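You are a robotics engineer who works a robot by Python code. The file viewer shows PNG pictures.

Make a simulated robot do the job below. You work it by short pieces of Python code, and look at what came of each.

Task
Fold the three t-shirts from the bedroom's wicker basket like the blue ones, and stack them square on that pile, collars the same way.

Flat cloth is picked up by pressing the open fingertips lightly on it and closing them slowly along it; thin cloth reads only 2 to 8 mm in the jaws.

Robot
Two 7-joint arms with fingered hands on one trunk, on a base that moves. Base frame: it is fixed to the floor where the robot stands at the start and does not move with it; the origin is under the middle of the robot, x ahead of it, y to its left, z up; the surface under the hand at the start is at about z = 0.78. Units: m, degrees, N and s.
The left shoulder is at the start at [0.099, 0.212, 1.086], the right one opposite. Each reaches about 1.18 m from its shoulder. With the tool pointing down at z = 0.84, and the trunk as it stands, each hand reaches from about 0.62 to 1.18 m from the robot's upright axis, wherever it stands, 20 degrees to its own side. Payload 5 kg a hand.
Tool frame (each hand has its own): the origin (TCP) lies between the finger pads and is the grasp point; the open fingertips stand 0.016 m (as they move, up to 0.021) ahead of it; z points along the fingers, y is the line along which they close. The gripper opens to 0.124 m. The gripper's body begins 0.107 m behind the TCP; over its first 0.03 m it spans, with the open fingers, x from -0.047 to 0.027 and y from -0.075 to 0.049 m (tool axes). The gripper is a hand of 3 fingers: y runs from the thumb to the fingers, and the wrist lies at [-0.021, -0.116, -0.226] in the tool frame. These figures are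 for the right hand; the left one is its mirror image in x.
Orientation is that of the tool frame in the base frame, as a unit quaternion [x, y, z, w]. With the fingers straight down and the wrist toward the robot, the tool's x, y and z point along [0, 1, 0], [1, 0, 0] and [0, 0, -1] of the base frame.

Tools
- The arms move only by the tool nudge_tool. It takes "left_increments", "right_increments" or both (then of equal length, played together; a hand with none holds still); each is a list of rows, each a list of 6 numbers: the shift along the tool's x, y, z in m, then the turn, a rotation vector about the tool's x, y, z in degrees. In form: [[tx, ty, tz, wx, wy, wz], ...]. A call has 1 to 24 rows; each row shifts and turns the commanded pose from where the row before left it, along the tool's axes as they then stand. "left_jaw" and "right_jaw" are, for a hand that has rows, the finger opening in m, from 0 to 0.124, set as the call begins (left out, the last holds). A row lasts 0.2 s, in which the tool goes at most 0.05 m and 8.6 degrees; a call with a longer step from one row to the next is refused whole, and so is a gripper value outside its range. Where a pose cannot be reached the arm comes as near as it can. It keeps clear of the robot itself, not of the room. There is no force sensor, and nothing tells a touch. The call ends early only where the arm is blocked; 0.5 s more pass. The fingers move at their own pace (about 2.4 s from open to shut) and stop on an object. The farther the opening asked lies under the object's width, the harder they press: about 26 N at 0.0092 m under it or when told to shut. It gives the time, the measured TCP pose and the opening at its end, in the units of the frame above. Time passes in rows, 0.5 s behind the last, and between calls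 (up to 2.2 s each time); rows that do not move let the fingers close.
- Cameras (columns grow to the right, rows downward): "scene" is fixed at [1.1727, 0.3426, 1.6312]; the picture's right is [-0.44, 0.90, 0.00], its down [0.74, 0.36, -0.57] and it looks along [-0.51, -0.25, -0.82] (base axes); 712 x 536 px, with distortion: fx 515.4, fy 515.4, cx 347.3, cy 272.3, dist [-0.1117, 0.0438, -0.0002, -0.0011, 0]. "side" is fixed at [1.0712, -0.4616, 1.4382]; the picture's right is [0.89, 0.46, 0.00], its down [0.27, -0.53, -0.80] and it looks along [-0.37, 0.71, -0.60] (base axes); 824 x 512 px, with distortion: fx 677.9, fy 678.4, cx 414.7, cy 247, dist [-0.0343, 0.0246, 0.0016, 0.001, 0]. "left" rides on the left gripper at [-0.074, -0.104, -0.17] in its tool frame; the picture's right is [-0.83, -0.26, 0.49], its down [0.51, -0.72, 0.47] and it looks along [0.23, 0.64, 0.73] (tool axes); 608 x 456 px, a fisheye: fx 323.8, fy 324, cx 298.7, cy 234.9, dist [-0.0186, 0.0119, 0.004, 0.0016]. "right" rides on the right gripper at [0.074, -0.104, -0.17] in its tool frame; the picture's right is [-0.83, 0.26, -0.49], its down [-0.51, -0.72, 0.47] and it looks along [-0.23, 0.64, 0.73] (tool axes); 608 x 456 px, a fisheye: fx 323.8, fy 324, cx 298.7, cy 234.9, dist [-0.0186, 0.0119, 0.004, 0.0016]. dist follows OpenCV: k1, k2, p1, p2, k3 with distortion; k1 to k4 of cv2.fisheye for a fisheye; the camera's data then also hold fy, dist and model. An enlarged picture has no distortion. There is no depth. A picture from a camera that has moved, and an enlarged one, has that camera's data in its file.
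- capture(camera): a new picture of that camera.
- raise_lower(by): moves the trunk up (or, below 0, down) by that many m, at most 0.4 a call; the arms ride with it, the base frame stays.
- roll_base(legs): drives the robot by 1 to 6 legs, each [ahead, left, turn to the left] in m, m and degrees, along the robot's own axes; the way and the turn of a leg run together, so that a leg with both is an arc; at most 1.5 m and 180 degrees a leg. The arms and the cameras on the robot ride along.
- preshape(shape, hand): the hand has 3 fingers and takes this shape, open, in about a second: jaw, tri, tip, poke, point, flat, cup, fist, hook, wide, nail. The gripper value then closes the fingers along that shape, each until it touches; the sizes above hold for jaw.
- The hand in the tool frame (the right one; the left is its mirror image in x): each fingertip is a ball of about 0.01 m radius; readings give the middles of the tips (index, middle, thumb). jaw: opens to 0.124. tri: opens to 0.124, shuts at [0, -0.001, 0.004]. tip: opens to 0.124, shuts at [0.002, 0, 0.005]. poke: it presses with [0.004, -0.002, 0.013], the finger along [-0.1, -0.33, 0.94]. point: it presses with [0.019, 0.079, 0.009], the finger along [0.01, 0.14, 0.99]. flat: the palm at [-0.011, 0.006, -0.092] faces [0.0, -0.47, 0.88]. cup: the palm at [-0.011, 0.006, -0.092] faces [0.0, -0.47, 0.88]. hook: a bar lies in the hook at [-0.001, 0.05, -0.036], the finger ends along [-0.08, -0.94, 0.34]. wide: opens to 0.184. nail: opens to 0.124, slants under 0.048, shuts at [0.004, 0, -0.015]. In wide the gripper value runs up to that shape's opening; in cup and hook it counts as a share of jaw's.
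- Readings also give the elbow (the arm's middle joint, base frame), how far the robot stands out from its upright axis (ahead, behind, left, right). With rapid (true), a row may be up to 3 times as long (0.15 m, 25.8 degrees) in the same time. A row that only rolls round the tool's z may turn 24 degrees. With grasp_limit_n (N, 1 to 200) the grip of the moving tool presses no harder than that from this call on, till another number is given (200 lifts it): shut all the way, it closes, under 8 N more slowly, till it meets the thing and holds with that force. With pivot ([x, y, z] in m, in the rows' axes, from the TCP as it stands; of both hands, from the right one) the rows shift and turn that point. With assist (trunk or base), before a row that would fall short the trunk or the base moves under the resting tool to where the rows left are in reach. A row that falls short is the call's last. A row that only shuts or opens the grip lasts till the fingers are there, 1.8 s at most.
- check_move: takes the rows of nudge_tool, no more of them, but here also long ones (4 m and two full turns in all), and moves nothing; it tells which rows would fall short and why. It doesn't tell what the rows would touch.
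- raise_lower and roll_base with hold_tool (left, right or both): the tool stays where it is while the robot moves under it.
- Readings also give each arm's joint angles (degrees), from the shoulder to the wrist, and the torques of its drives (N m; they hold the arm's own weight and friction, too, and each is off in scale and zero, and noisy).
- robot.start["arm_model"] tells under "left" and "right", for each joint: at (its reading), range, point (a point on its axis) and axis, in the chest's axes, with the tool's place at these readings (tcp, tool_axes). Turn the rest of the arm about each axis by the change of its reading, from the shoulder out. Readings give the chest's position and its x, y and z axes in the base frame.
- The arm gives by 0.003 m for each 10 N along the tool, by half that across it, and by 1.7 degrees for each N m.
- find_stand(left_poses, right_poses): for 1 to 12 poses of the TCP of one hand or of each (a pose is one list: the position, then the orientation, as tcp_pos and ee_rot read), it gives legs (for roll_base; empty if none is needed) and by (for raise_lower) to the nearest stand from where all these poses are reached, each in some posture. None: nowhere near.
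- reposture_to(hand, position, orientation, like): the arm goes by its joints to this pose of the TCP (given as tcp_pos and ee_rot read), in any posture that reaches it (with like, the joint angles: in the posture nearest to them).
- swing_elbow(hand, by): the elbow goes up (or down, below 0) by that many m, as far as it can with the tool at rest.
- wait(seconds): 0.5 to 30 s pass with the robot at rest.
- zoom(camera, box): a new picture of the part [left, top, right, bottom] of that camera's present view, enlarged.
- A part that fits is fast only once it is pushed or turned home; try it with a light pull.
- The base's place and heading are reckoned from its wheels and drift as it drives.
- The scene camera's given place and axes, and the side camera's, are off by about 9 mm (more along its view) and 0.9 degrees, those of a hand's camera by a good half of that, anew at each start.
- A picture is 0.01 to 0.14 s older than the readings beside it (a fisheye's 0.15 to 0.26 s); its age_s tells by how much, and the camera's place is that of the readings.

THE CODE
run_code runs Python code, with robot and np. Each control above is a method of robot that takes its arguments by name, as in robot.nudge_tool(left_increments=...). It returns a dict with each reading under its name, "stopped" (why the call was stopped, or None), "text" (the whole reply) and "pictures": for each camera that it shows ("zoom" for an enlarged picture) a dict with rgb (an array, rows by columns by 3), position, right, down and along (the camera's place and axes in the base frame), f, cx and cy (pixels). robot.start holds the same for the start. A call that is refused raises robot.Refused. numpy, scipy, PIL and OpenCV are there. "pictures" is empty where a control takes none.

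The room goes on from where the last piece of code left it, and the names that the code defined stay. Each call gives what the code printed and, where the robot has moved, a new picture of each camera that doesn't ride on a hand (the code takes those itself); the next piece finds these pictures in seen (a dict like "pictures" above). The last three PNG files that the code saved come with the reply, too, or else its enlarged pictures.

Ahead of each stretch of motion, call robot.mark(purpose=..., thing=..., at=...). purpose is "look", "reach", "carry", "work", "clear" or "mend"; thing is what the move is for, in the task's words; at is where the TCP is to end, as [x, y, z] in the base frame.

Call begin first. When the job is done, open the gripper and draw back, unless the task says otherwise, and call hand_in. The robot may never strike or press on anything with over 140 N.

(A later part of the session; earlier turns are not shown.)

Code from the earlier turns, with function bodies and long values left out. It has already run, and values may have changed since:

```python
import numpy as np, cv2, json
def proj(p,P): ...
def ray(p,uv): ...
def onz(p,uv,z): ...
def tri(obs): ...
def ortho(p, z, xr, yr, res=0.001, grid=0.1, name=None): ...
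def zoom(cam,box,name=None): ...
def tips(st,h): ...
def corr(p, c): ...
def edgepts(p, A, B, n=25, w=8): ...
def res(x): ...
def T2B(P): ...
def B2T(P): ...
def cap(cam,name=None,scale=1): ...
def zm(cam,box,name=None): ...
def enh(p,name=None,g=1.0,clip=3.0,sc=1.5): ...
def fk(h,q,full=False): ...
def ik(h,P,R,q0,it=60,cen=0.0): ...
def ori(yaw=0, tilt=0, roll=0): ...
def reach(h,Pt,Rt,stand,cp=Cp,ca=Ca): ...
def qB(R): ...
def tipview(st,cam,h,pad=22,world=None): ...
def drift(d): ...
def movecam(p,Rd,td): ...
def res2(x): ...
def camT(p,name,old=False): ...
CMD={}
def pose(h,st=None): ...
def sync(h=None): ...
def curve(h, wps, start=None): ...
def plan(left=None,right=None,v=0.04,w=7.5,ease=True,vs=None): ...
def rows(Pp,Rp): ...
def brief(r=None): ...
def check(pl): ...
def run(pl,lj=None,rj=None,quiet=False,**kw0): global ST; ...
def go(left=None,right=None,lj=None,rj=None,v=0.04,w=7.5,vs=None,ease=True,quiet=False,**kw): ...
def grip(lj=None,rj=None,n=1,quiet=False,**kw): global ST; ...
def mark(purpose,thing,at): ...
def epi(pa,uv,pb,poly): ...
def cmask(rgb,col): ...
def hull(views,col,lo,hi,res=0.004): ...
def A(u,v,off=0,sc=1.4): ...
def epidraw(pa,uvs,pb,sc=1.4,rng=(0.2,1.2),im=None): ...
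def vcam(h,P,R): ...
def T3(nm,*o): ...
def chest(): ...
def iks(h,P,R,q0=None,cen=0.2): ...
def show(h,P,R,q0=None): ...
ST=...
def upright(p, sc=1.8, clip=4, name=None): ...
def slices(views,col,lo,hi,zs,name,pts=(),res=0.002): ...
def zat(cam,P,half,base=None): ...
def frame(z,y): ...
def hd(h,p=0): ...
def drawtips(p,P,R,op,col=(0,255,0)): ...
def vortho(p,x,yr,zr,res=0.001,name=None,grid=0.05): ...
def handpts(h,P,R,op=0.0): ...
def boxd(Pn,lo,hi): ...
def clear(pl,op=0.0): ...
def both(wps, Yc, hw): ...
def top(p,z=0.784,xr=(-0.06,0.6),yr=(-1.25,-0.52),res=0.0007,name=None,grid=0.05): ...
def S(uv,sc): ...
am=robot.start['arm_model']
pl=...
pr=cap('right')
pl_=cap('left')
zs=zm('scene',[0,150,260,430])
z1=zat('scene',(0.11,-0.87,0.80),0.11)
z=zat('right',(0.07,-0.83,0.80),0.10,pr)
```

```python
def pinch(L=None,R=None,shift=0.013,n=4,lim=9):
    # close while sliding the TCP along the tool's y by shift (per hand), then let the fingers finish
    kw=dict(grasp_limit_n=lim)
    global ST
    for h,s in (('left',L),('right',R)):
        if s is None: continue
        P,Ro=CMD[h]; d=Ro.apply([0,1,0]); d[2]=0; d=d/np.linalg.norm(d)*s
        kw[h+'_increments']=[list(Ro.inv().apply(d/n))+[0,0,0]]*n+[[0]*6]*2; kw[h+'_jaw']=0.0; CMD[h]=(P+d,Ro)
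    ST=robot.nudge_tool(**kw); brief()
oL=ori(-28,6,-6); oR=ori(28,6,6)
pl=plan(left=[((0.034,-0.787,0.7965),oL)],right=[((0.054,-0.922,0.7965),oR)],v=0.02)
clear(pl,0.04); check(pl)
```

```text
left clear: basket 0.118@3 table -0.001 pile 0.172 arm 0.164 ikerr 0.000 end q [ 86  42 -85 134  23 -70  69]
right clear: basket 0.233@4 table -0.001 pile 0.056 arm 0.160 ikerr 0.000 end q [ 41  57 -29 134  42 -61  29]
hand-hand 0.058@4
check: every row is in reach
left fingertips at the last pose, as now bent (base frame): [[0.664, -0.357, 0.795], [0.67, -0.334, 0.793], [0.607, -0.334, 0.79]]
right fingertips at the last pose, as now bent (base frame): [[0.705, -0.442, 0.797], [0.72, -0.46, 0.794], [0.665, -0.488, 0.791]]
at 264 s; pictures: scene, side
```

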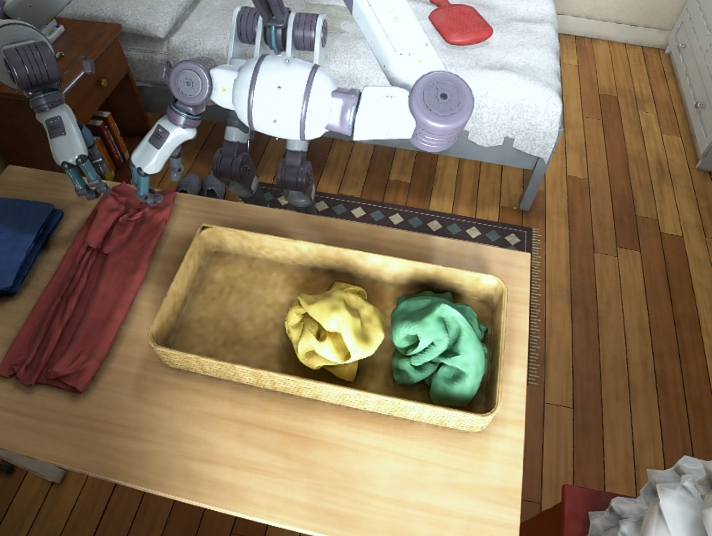

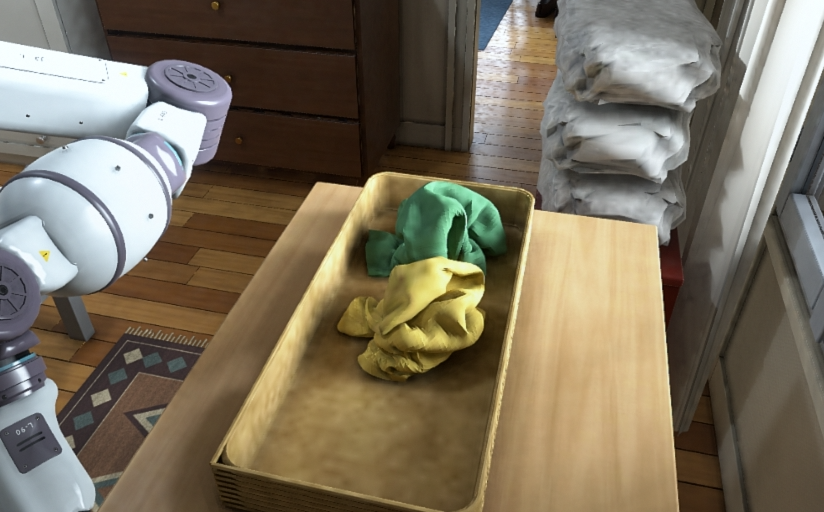

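```python
run(pl)
pinch(L=0.011,R=0.011)
pl_=cap('left'); pr=cap('right')
z=zat('left',CMD['right'][0],0.07,pl_); ul=upright(z,1.2,name='b.png')
z=zat('right',CMD['left'][0],0.07,pr); ur=upright(z,1.2,name='c.png')
```

```text
t=265.4 stop=None
 left p=[ 0.0314 -0.7859  0.7991] err=[-2.6  1.1  2.6] 0.2deg open=0.0395 q=[ 86  42 -85 134  23 -71  69] el=[-0.1  -0.24  0.99]
 right p=[ 0.0509 -0.9219  0.7998] err=[-3.1  0.1  3.3] 0.1deg open=0.0372 q=[ 40  57 -29 135  42 -61  29] el=[-0.34 -1.36  0.94]
t=267.2 stop=None
 left p=[ 0.0429 -0.7918  0.7985] err=[-0.9  0.3  2. ] 0.4deg open=0.0000 q=[ 86  42 -84 133  23 -70  69] el=[-0.1  -0.25  0.99]
 right p=[ 0.0606 -0.9156  0.7998] err=[-3.1  1.3  3.3] 0.2deg open=0.0000 q=[ 42  56 -30 134  42 -62  28] el=[-0.33 -1.35  0.93]
at 268 s; pictures: scene, side, b.png, c.png
```

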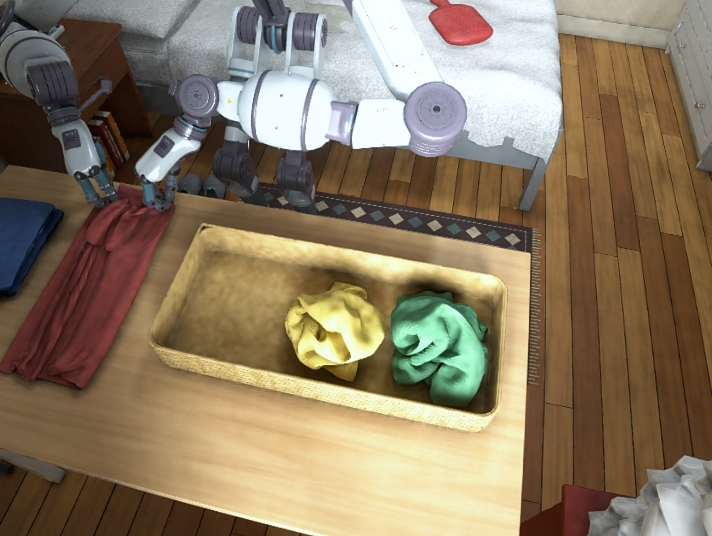

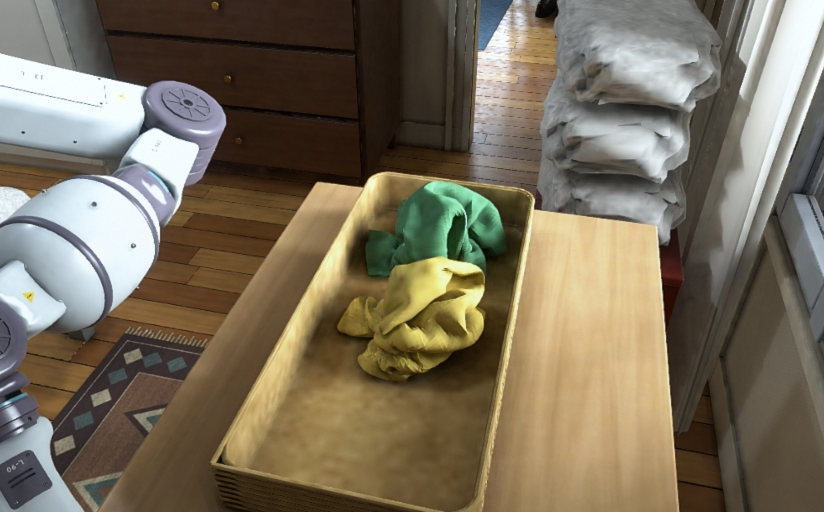

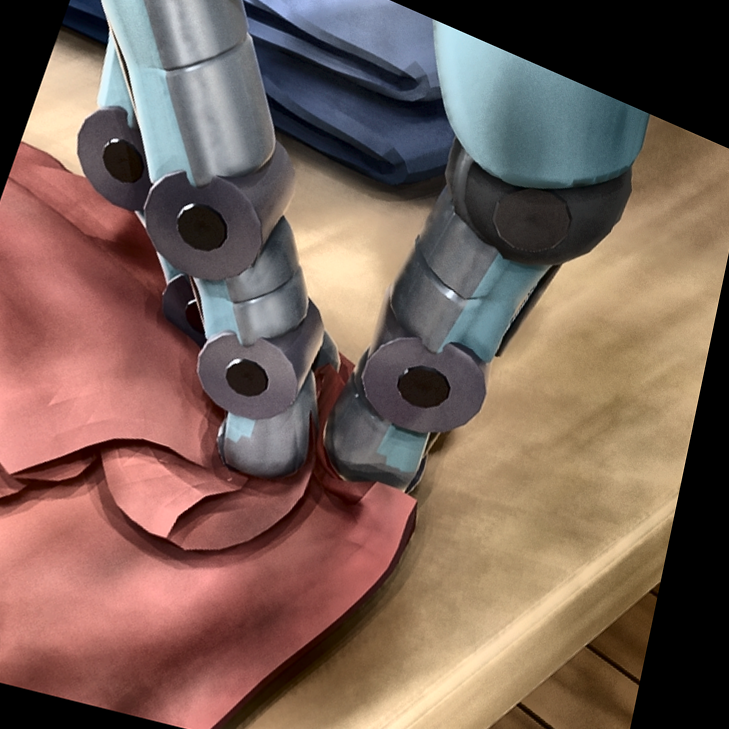

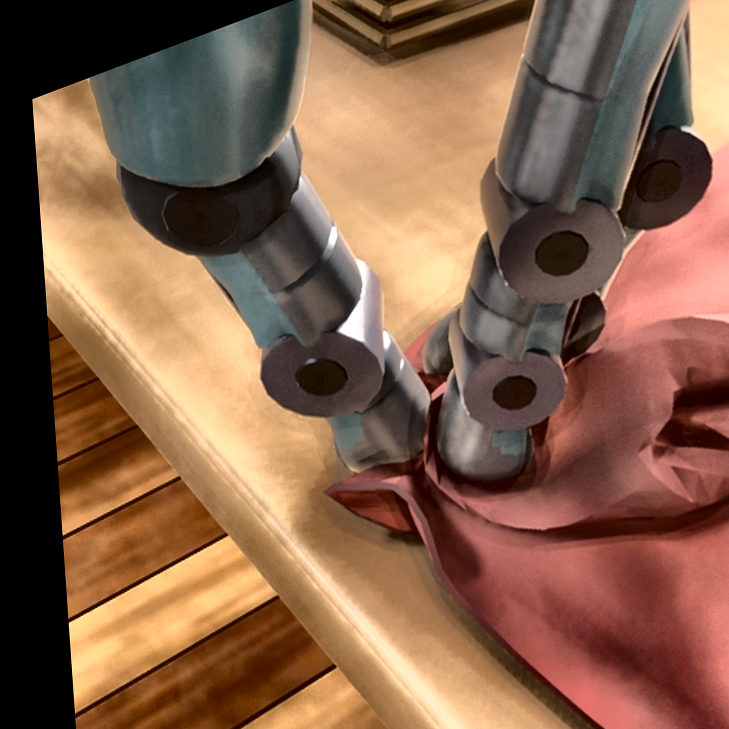

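```python
mark('work','red t-shirt: fold in half',(0.455,-0.84,0.822))
pl=plan(left=[((0.052,-0.79,0.83),ori(-27,6,-7)),((0.085,-0.787,0.875),ori(-24,6,-10))],right=[((0.072,-0.917,0.83),ori(27,6,7)),((0.10,-0.917,0.872),ori(24,6,10))],v=0.03)
clear(pl); run(pl)
pl_=cap('left'); pr=cap('right')
ul=upright(pl_,1.5,name='b.png'); ur=upright(pr,1.5,name='c.png')
z1=zat('scene',(0.13,-0.85,0.83),0.15); enh(z1,'a.png',sc=1.3)
```

```text
left clear: basket 0.115@5 table 0.000 pile 0.174 arm 0.162 ikerr 0.000 end q [ 92  42 -78 132  35 -71  70]
right clear: basket 0.235@0 table 0.000 pile 0.055 arm 0.159 ikerr 0.000 end q [ 51  54 -27 132  50 -68  32]
hand-hand 0.061@0
t=269.5 stop=None
 left p=[ 0.0828 -0.7861  0.876 ] err=[-2.2  0.9  1. ] 0.2deg open=0.0000 q=[ 92  42 -78 132  35 -71  70] el=[-0.08 -0.24  1.03]
 right p=[ 0.0974 -0.9169  0.8727] err=[-2.6  0.1  0.7] 0.2deg open=0.0000 q=[ 51  54 -27 133  50 -68  33] el=[-0.29 -1.34  0.94]
at 272 s; pictures: scene, side, b.png, c.png, a.png
```

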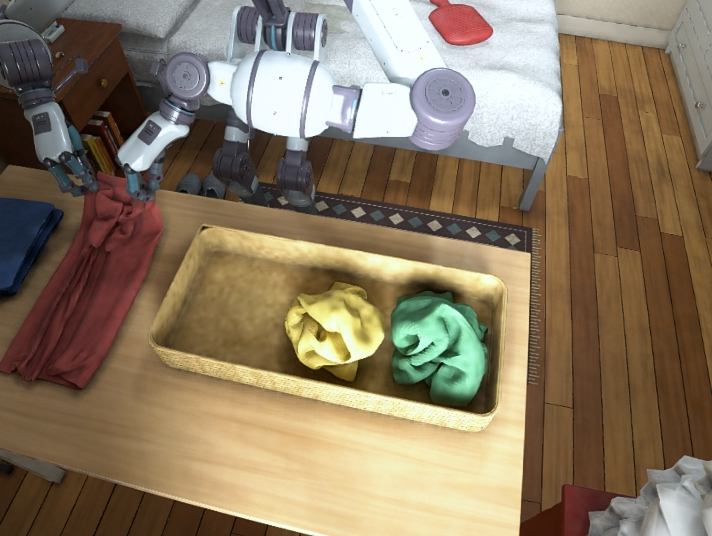

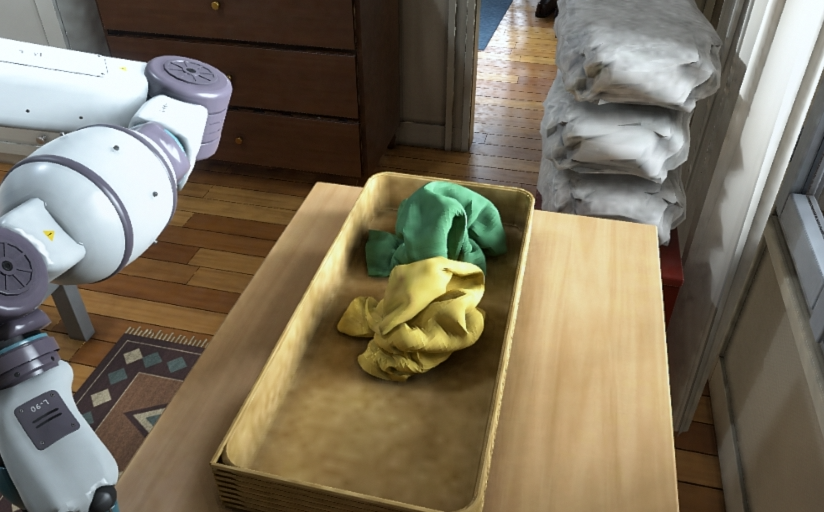

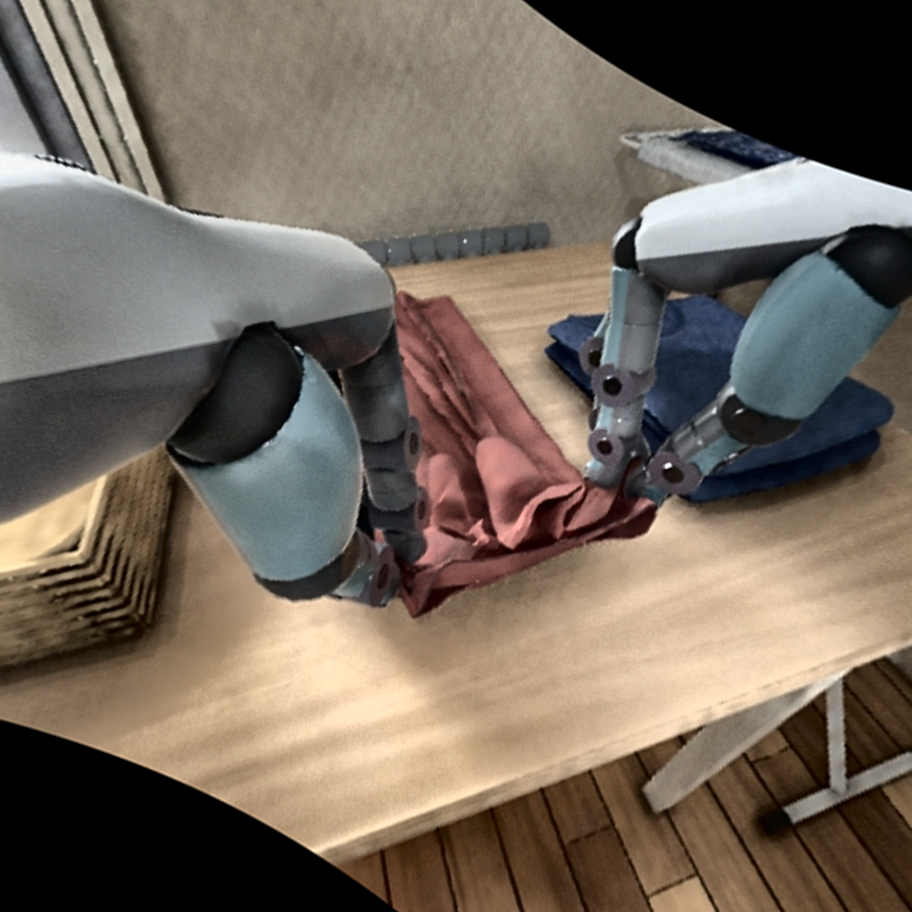

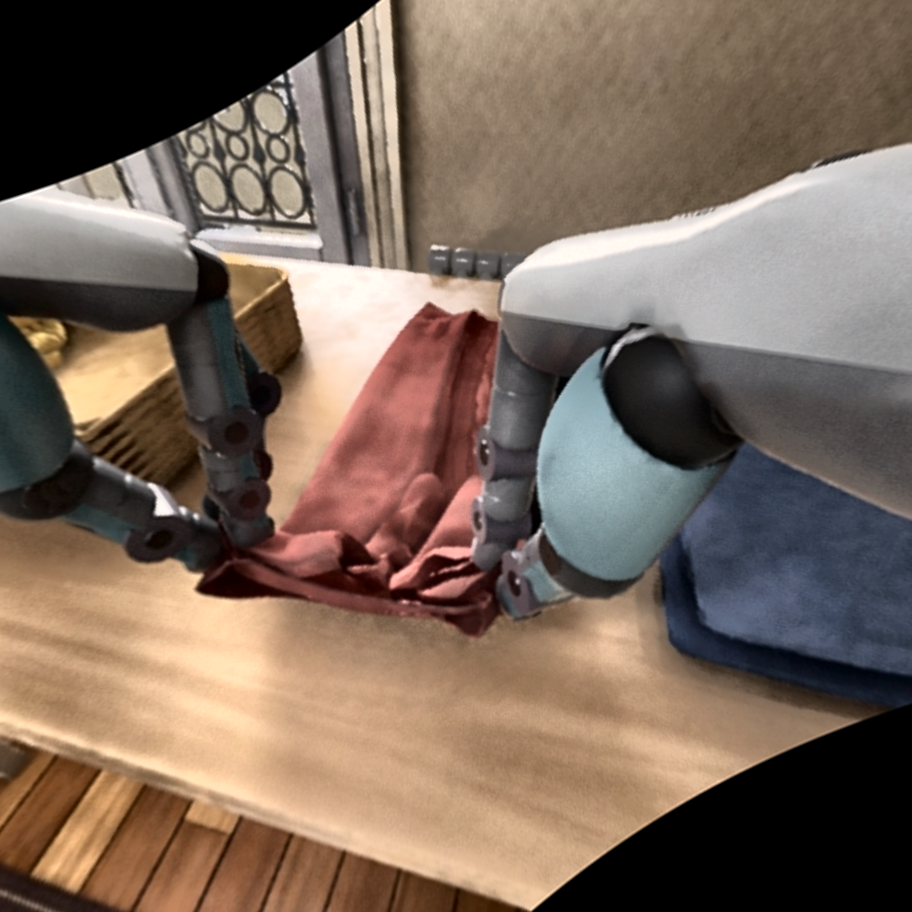

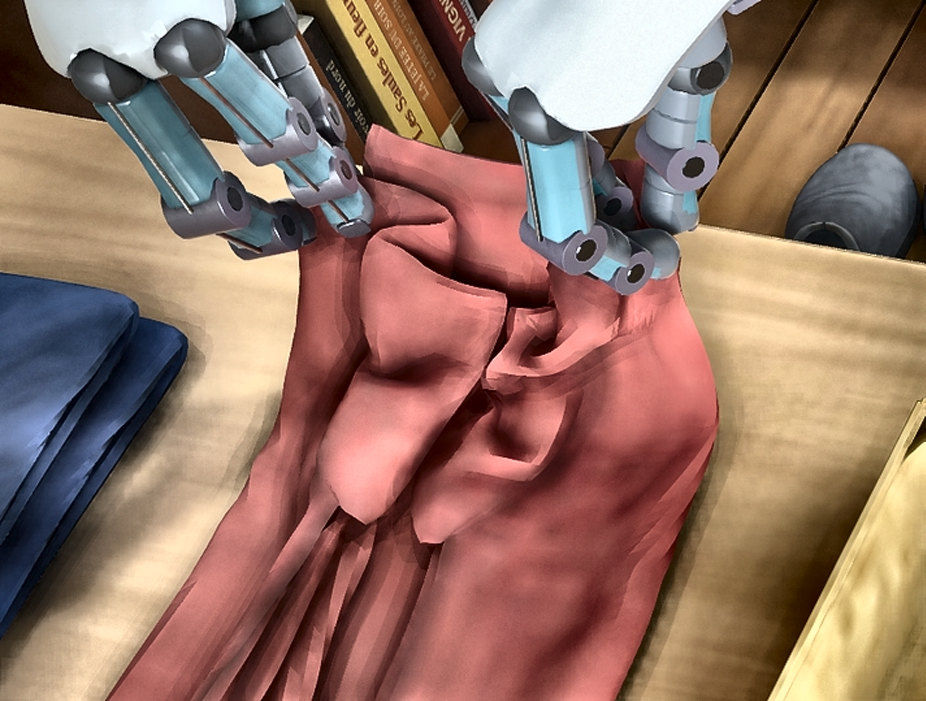

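```python
pl=plan(left=[((0.15,-0.782,0.935),ori(-18,6,-14)),((0.26,-0.777,0.962),ori(-12,0,-18)),((0.375,-0.774,0.925),ori(-6,-10,-20)),((0.44,-0.773,0.865),ori(-3,-17,-20)),((0.462,-0.773,0.828),ori(-3,-20,-20))],
        right=[((0.16,-0.914,0.925),ori(18,6,14)),((0.26,-0.911,0.948),ori(12,0,18)),((0.365,-0.909,0.915),ori(6,-10,20)),((0.427,-0.908,0.862),ori(3,-17,20)),((0.448,-0.908,0.828),ori(3,-20,20))],vs=[0.035,0.035,0.035,0.03,0.02])
clear(pl); check(pl)
```

```text
left clear: basket 0.098@16 table 0.024 pile 0.189 arm 0.132 ikerr 0.000 end q [103  12 -69  45  76 -65  28]
right clear: basket 0.235@12 table 0.024 pile 0.069 arm 0.132 ikerr 0.000 end q [ 91  20 -39  53  59 -79  15]
hand-hand 0.075@0
check: every row is in reach
left fingertips at the last pose, as now bent (base frame): [[1.055, -0.237, 0.824], [1.052, -0.214, 0.817], [1.036, -0.228, 0.827]]
right fingertips at the last pose, as now bent (base frame): [[1.068, -0.351, 0.824], [1.075, -0.373, 0.817], [1.054, -0.367, 0.828]]
at 275 s; pictures: scene, side
```

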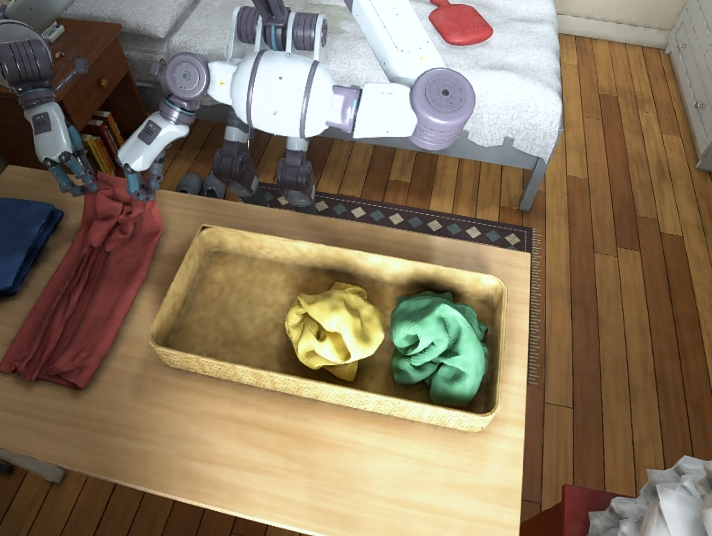

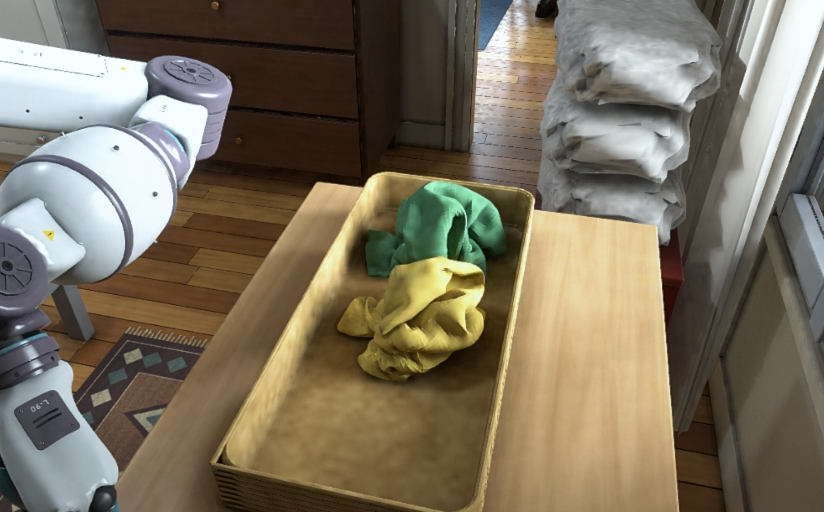

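```python
run(pl)
pl_=cap('left'); pr=cap('right')
ul=upright(pl_,1.5,name='b.png'); ur=upright(pr,1.5,name='c.png')
zs=zm('scene',[0,200,200,430]); enh(zs,'a.png',sc=1.4)
```

```text
t=280.8 stop=None
 left p=[ 0.4594 -0.7728  0.8271] err=[-2.6  0.2 -0.9] 0.3deg open=0.0000 q=[102  12 -68  46  75 -66  29] el=[ 0.04 -0.47  1.07]
 right p=[ 0.4447 -0.9092  0.8289] err=[-3.3 -1.2  0.9] 0.4deg open=0.0000 q=[ 90  20 -38  54  58 -80  15] el=[-0.01 -1.11  1.  ]
at 284 s; pictures: scene, side, b.png, c.png, a.png
```

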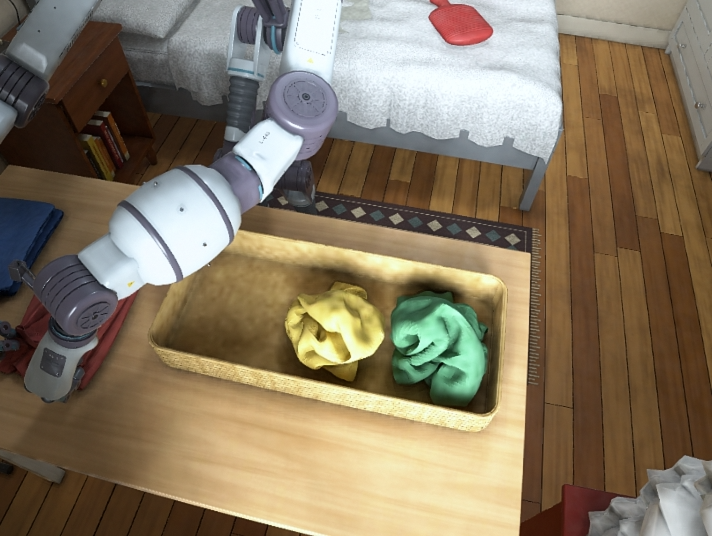

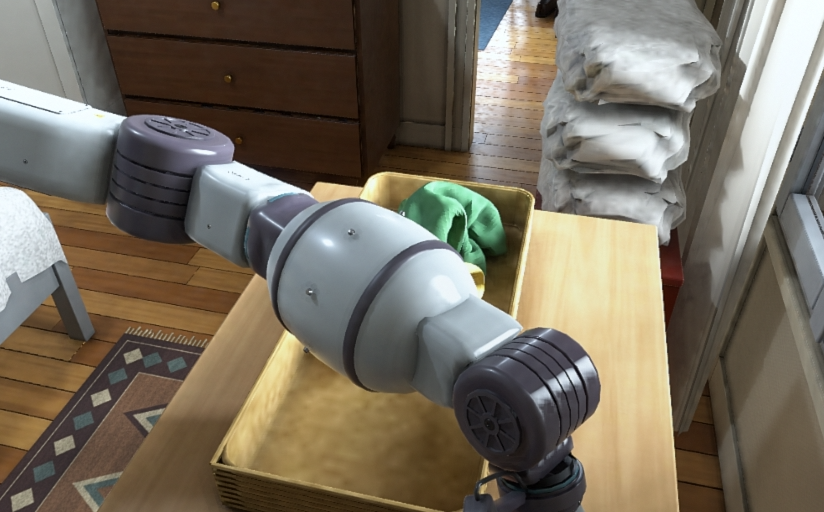

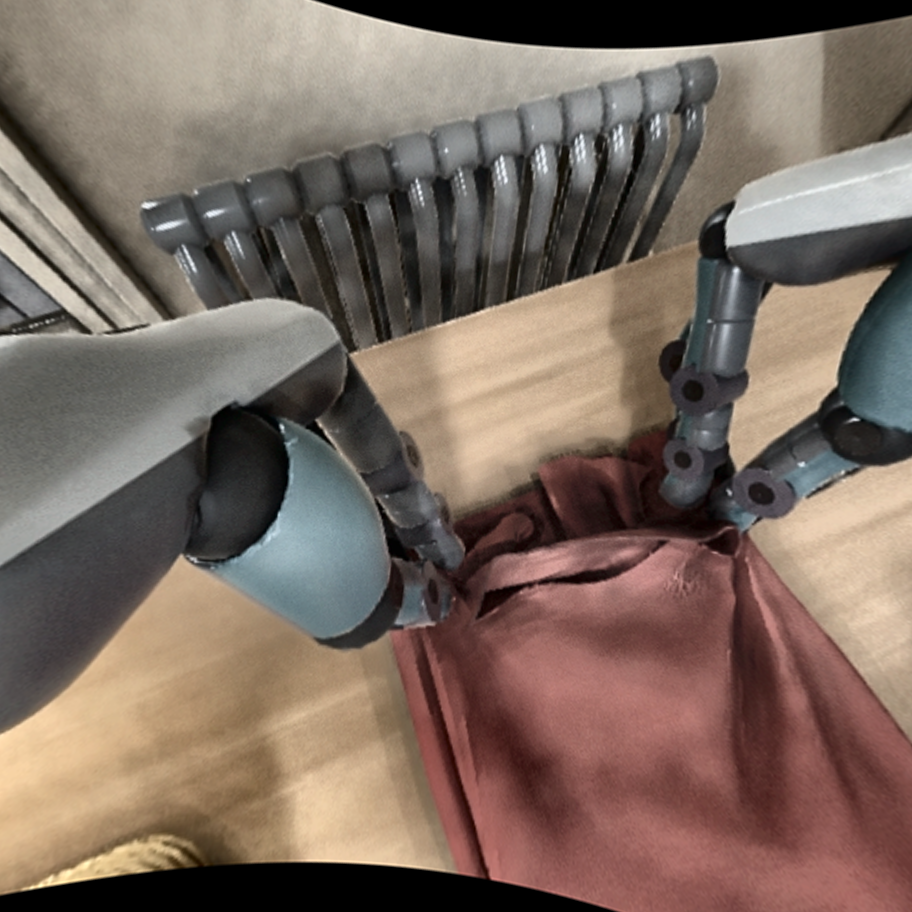

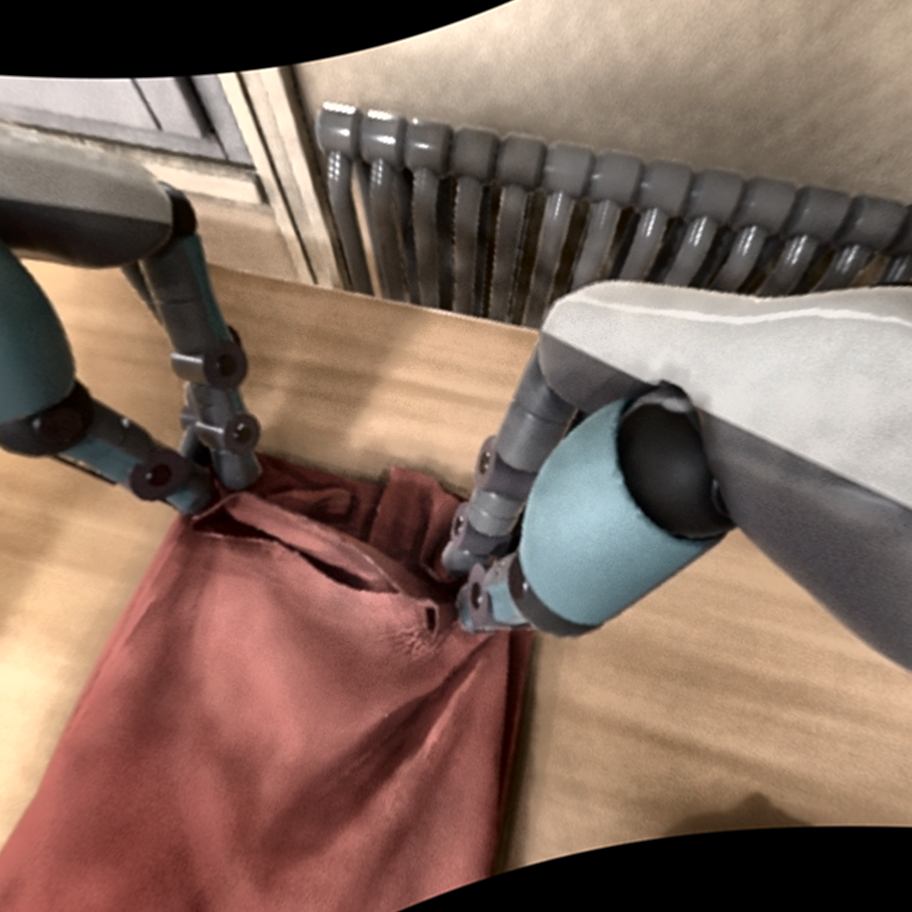

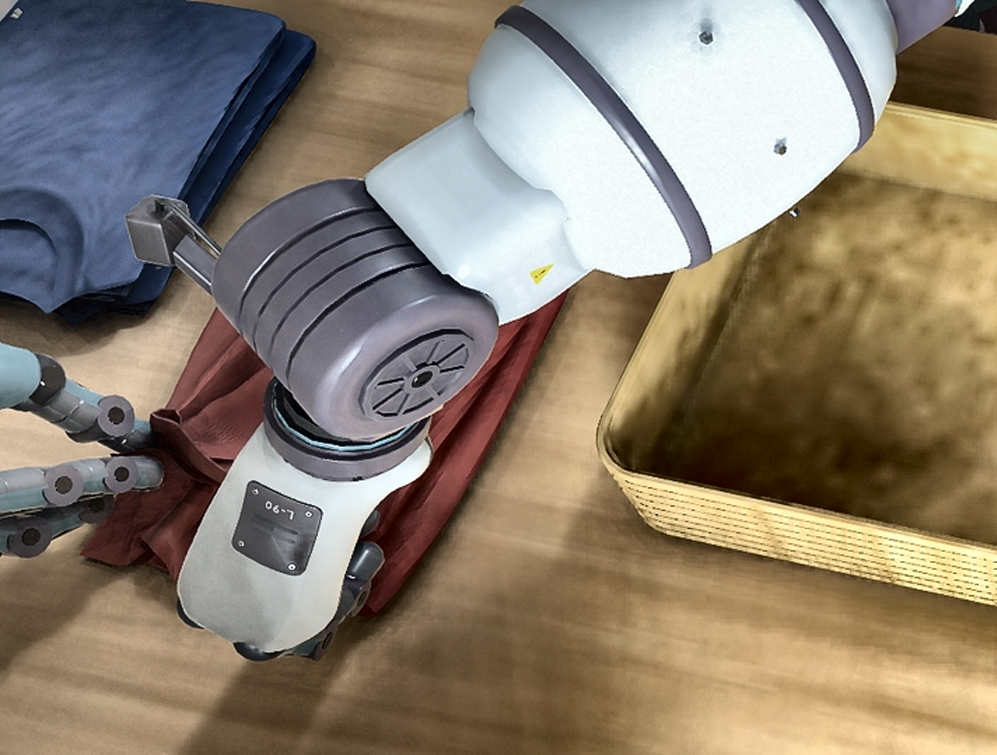

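```python
top(pl_,0.79,xr=(0.15,0.55),yr=(-1.05,-0.68),res=0.0005,name='a.png')
top(pr,0.79,xr=(0.15,0.55),yr=(-1.05,-0.68),res=0.0005,name='b.png')
for nm,a,b in [('left neck',(478,617),(192,528)),('right neck',(735,555),(430,630)),('hem flap corner',(541,463),(392,467))]:
    print(nm,tri([(ul,a),(ur,b)]))
```

```text
left neck (array([ 0.42951811, -0.78646741,  0.84212609]), [0.0004, 0.0004])
right neck (array([ 0.41367005, -0.89289161,  0.84318878]), [0.001, 0.001])
hem flap corner (array([ 0.48970301, -0.85009027,  0.80321604]), [0.0009, 0.0009])
at 284 s; pictures: a.png, b.png
```

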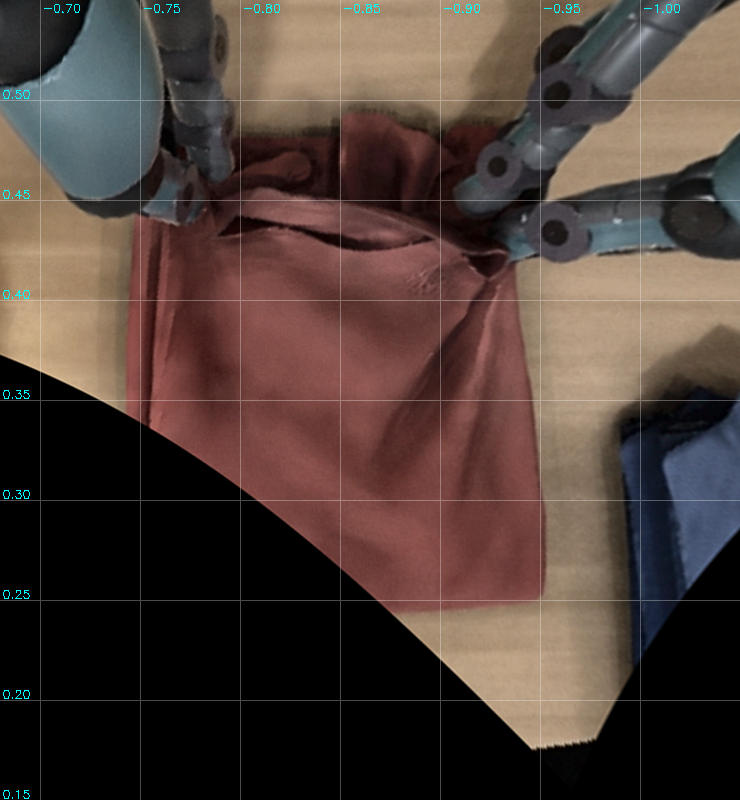

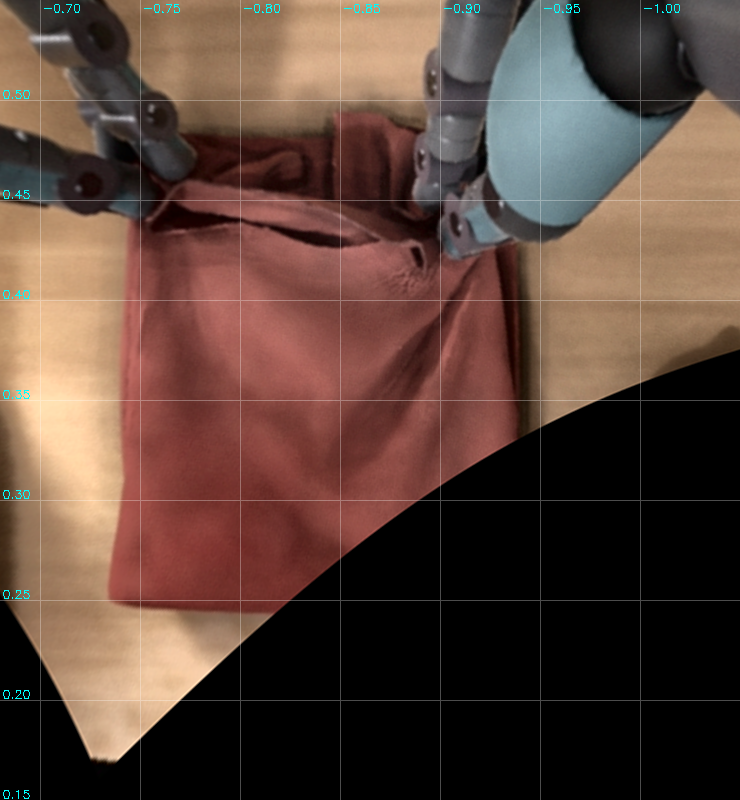

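```python
go(left=[((0.474,-0.771,0.815),ori(-3,-22,-20))],right=[((0.466,-0.909,0.815),ori(3,-22,20))],v=0.015,quiet=True)
grip(lj=0.045,rj=0.045,n=3)
pl_=cap('left'); pr=cap('right')
ul=upright(pl_,1.5,name='b.png'); ur=upright(pr,1.5,name='c.png')
```

```text
t=288.9 stop=None
 left p=[ 0.4709 -0.7704  0.8156] err=[-3.1  0.6  0.6] 0.3deg open=0.0427 q=[103   8 -67  36  77 -66  22] el=[ 0.04 -0.5   1.07]
 right p=[ 0.4635 -0.9103  0.8163] err=[-2.5 -1.3  1.3] 0.3deg open=0.0453 q=[ 94  17 -38  43  58 -79  10] el=[ 0.01 -1.08  1.02]
at 289 s; pictures: scene, side, b.png, c.png
```

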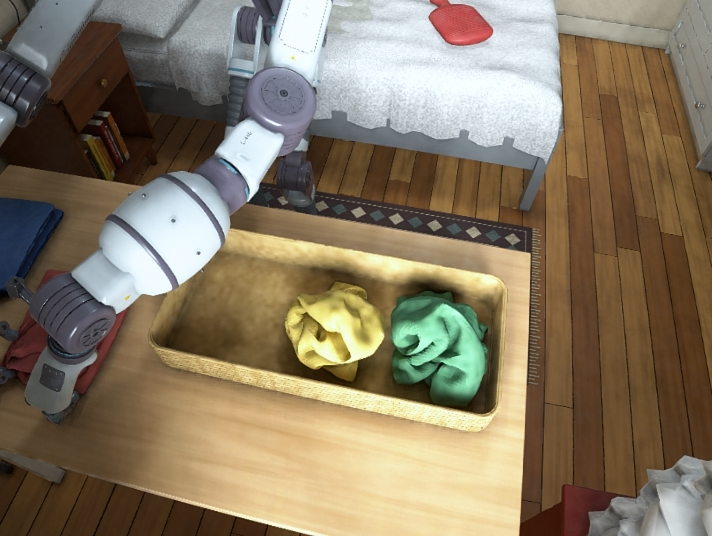

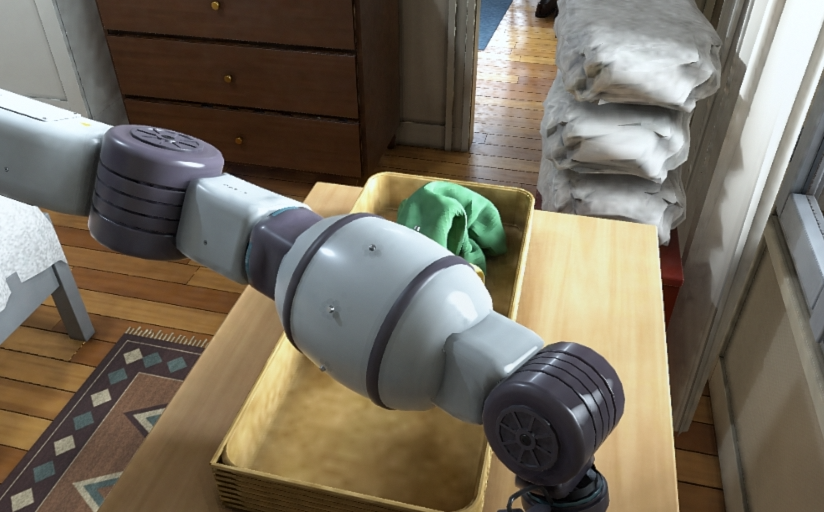

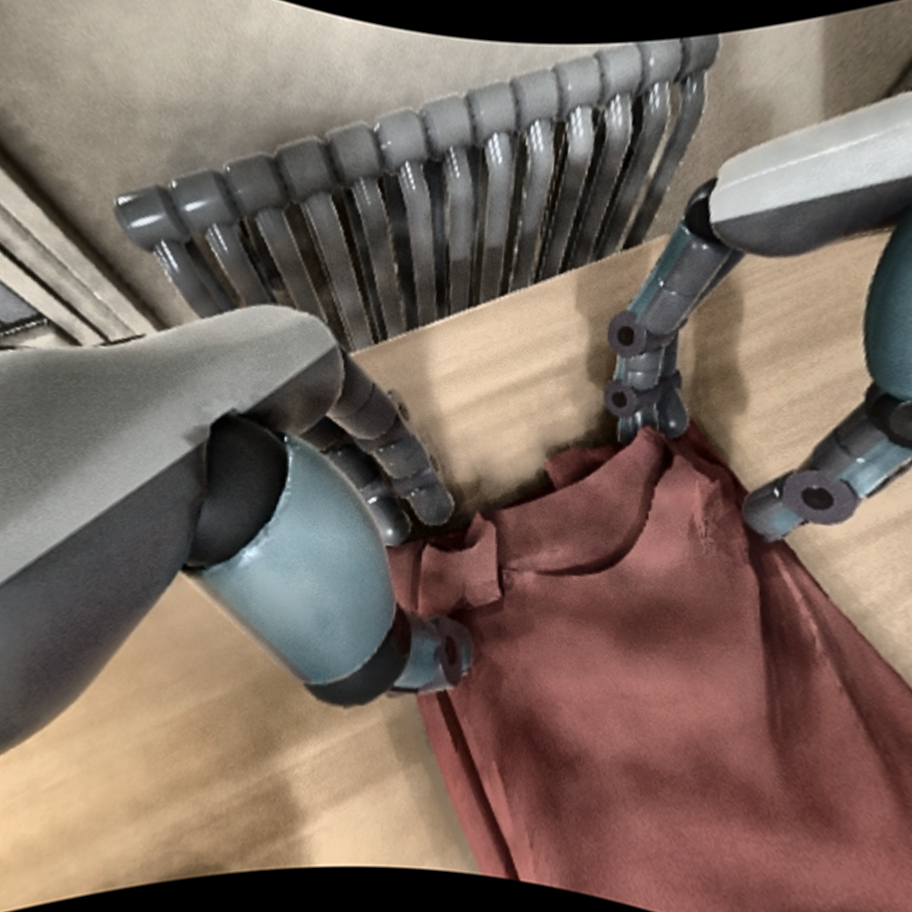

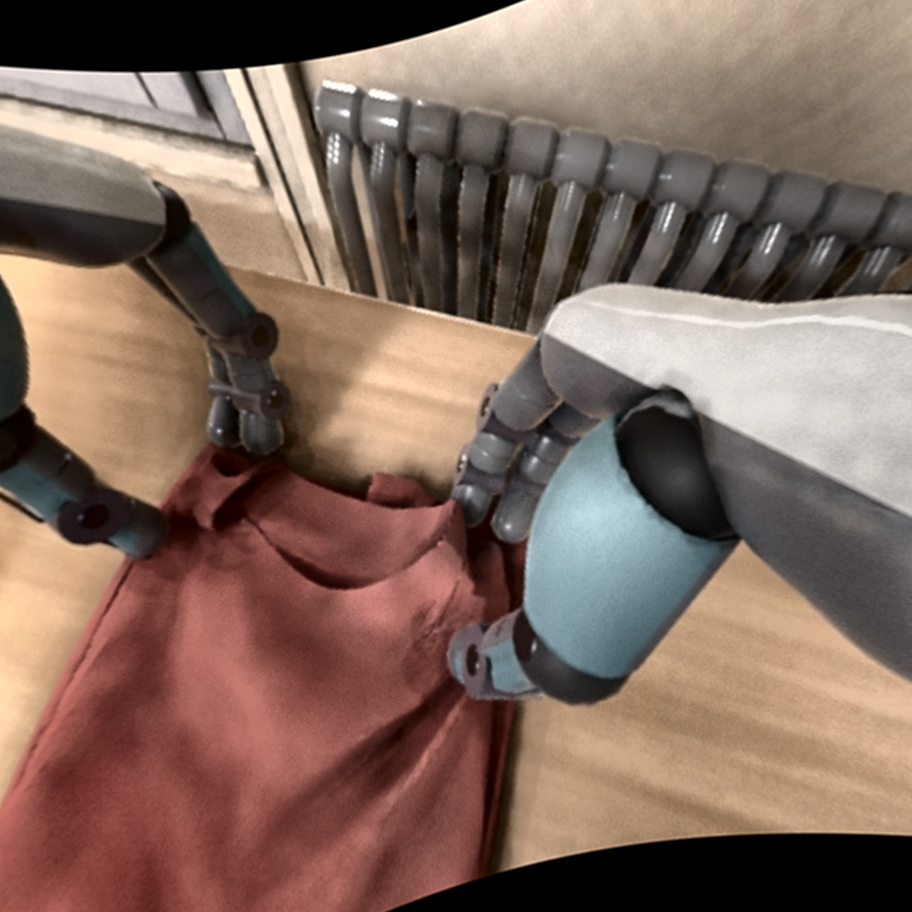

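```python
mark('reach','folded red t-shirt: both far corners',(0.452,-0.84,0.798))
pl=plan(left=[((0.471,-0.769,0.798),ori(-5,-4,-12))],right=[((0.469,-0.914,0.798),ori(5,-4,12))],v=0.012,w=6)
clear(pl,0.055); run(pl,lj=0.055,rj=0.055)
pinch(L=-0.018,R=-0.018,n=6,lim=12)
pl_=cap('left'); pr=cap('right')
z=zat('left',CMD['right'][0],0.07,pl_); ul=upright(z,1.2,name='b.png')
z=zat('right',CMD['left'][0],0.07,pr); ur=upright(z,1.2,name='c.png')
z1=zat('scene',CMD['left'][0],0.07); enh(z1,'a.png',sc=1.2)
```

```text
left clear: basket 0.075@5 table -0.003 pile 0.224 arm 0.098 ikerr 0.000 end q [100  18 -75  61  57 -55  44]
right clear: basket 0.242@5 table -0.003 pile 0.077 arm 0.115 ikerr 0.000 end q [ 84  23 -40  65  46 -66  20]
hand-hand 0.040@5
t=290.4 stop=None
 left p=[ 0.4672 -0.77    0.8011] err=[-3.8 -1.   3.1] 0.3deg open=0.0545 q=[100  18 -76  61  57 -55  44] el=[ 0.03 -0.42  1.05]
 right p=[ 0.4652 -0.9145  0.8019] err=[-3.8 -0.5  3.9] 0.7deg open=0.0561 q=[ 84  24 -41  66  47 -66  21] el=[-0.04 -1.13  0.96]
t=292.7 stop=None
 left p=[ 0.451  -0.7674  0.7999] err=[-2.1 -0.3  1.9] 0.3deg open=0.0020 q=[100  20 -77  66  56 -56  47] el=[ 0.02 -0.41  1.05]
 right p=[ 0.4488 -0.915   0.8001] err=[-2.3  0.9  2.1] 0.3deg open=0.0123 q=[ 83  26 -41  70  46 -67  23] el=[-0.05 -1.14  0.95]
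at 294 s; pictures: scene, side, b.png, c.png, a.png
```

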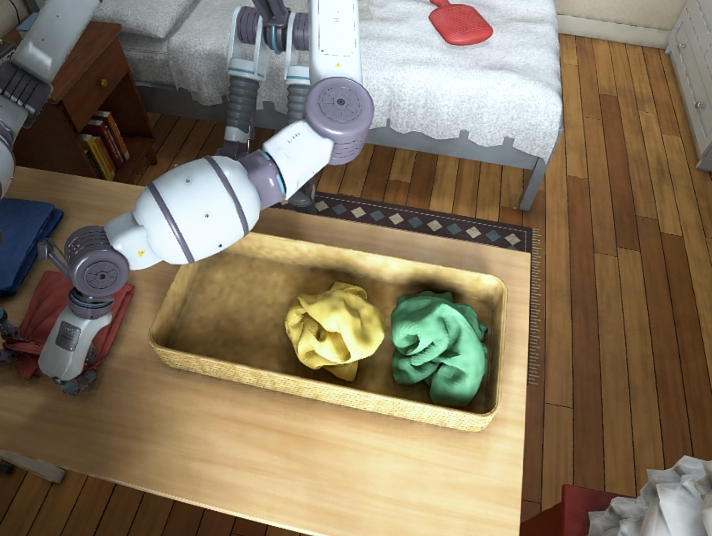

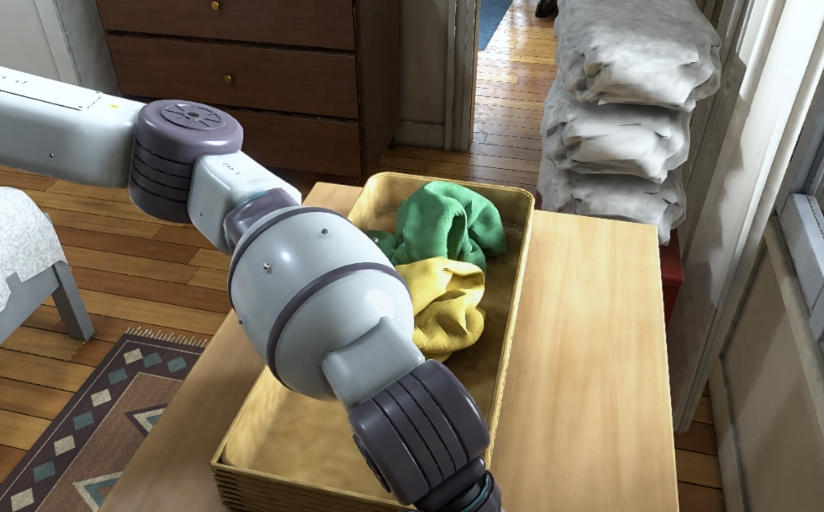

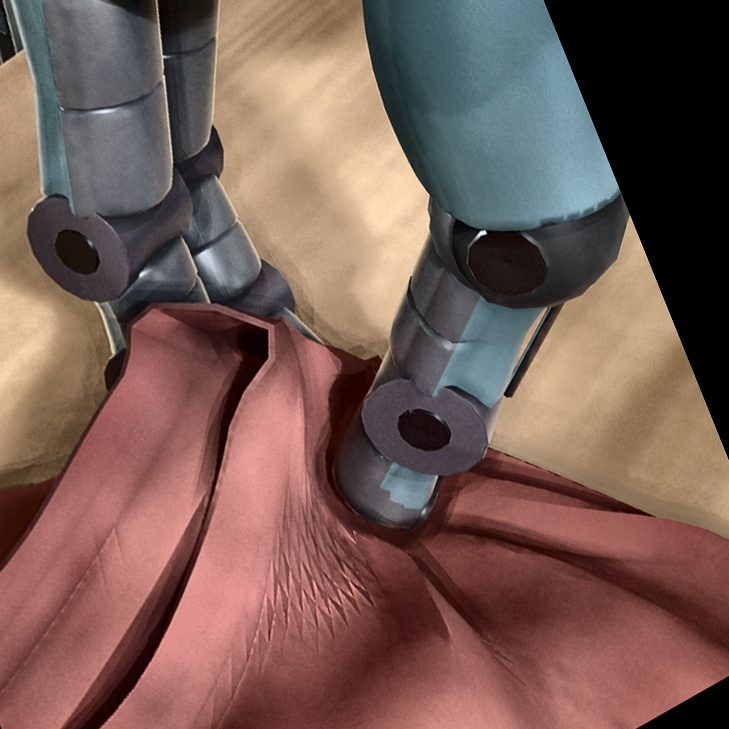

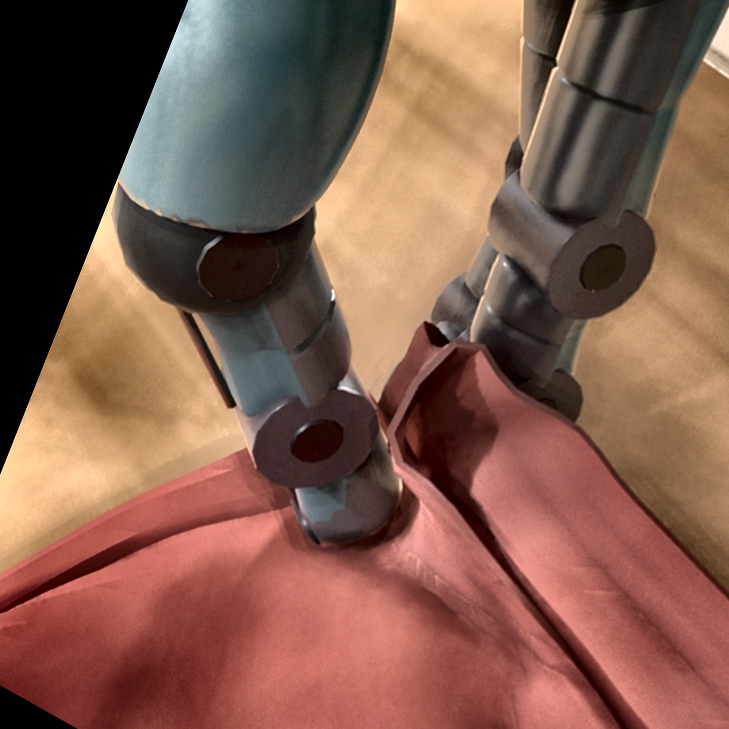

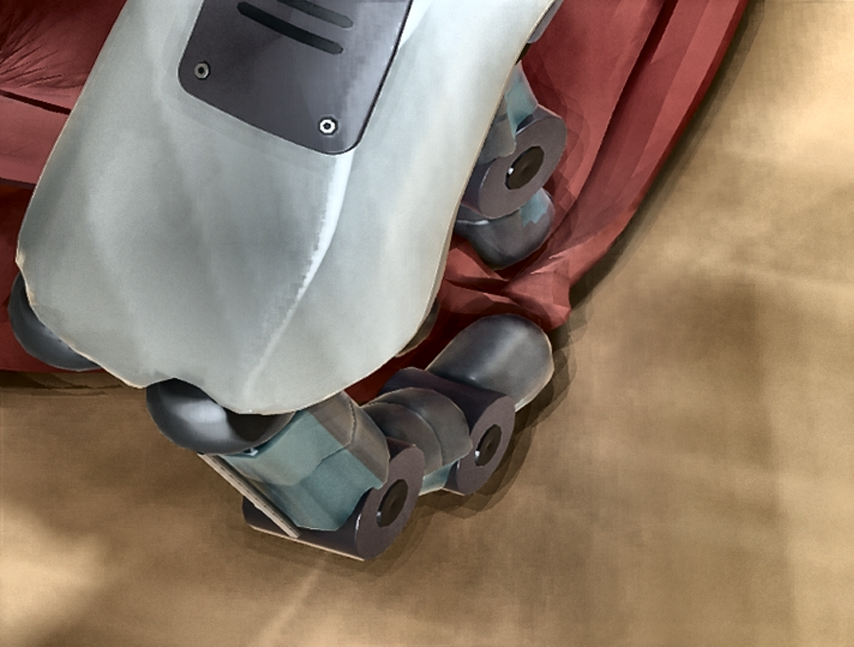

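```python
mark('carry','folded red t-shirt: onto the blue pile',(0.335,-1.093,0.84))
pl=plan(left=[((0.449,-0.768,0.825),ori(-5,-4,-13)),((0.432,-0.768,0.875),ori(-5,-4,-15))],right=[((0.447,-0.915,0.825),ori(5,-4,13)),((0.43,-0.915,0.875),ori(5,-4,15))],v=0.022)
run(pl)
z1=zat('scene',(0.42,-0.84,0.84),0.13); enh(z1,'a.png',sc=1.3)
pl_=cap('left'); pr=cap('right')
ul=upright(pl_,1.5,name='b.png'); ur=upright(pr,1.5,name='c.png')
```

```text
t=296.0 stop=None
 left p=[ 0.4297 -0.7686  0.8737] err=[-2.3 -0.6 -1.3] 0.2deg open=0.0004 q=[103  24 -74  74  58 -60  51] el=[ 0.02 -0.37  1.08]
 right p=[ 0.4275 -0.9146  0.8751] err=[-2.5  0.4  0.1] 0.4deg open=0.0003 q=[ 84  29 -39  77  50 -73  26] el=[-0.06 -1.17  0.97]
at 296 s; pictures: scene, side, a.png, b.png, c.png
```

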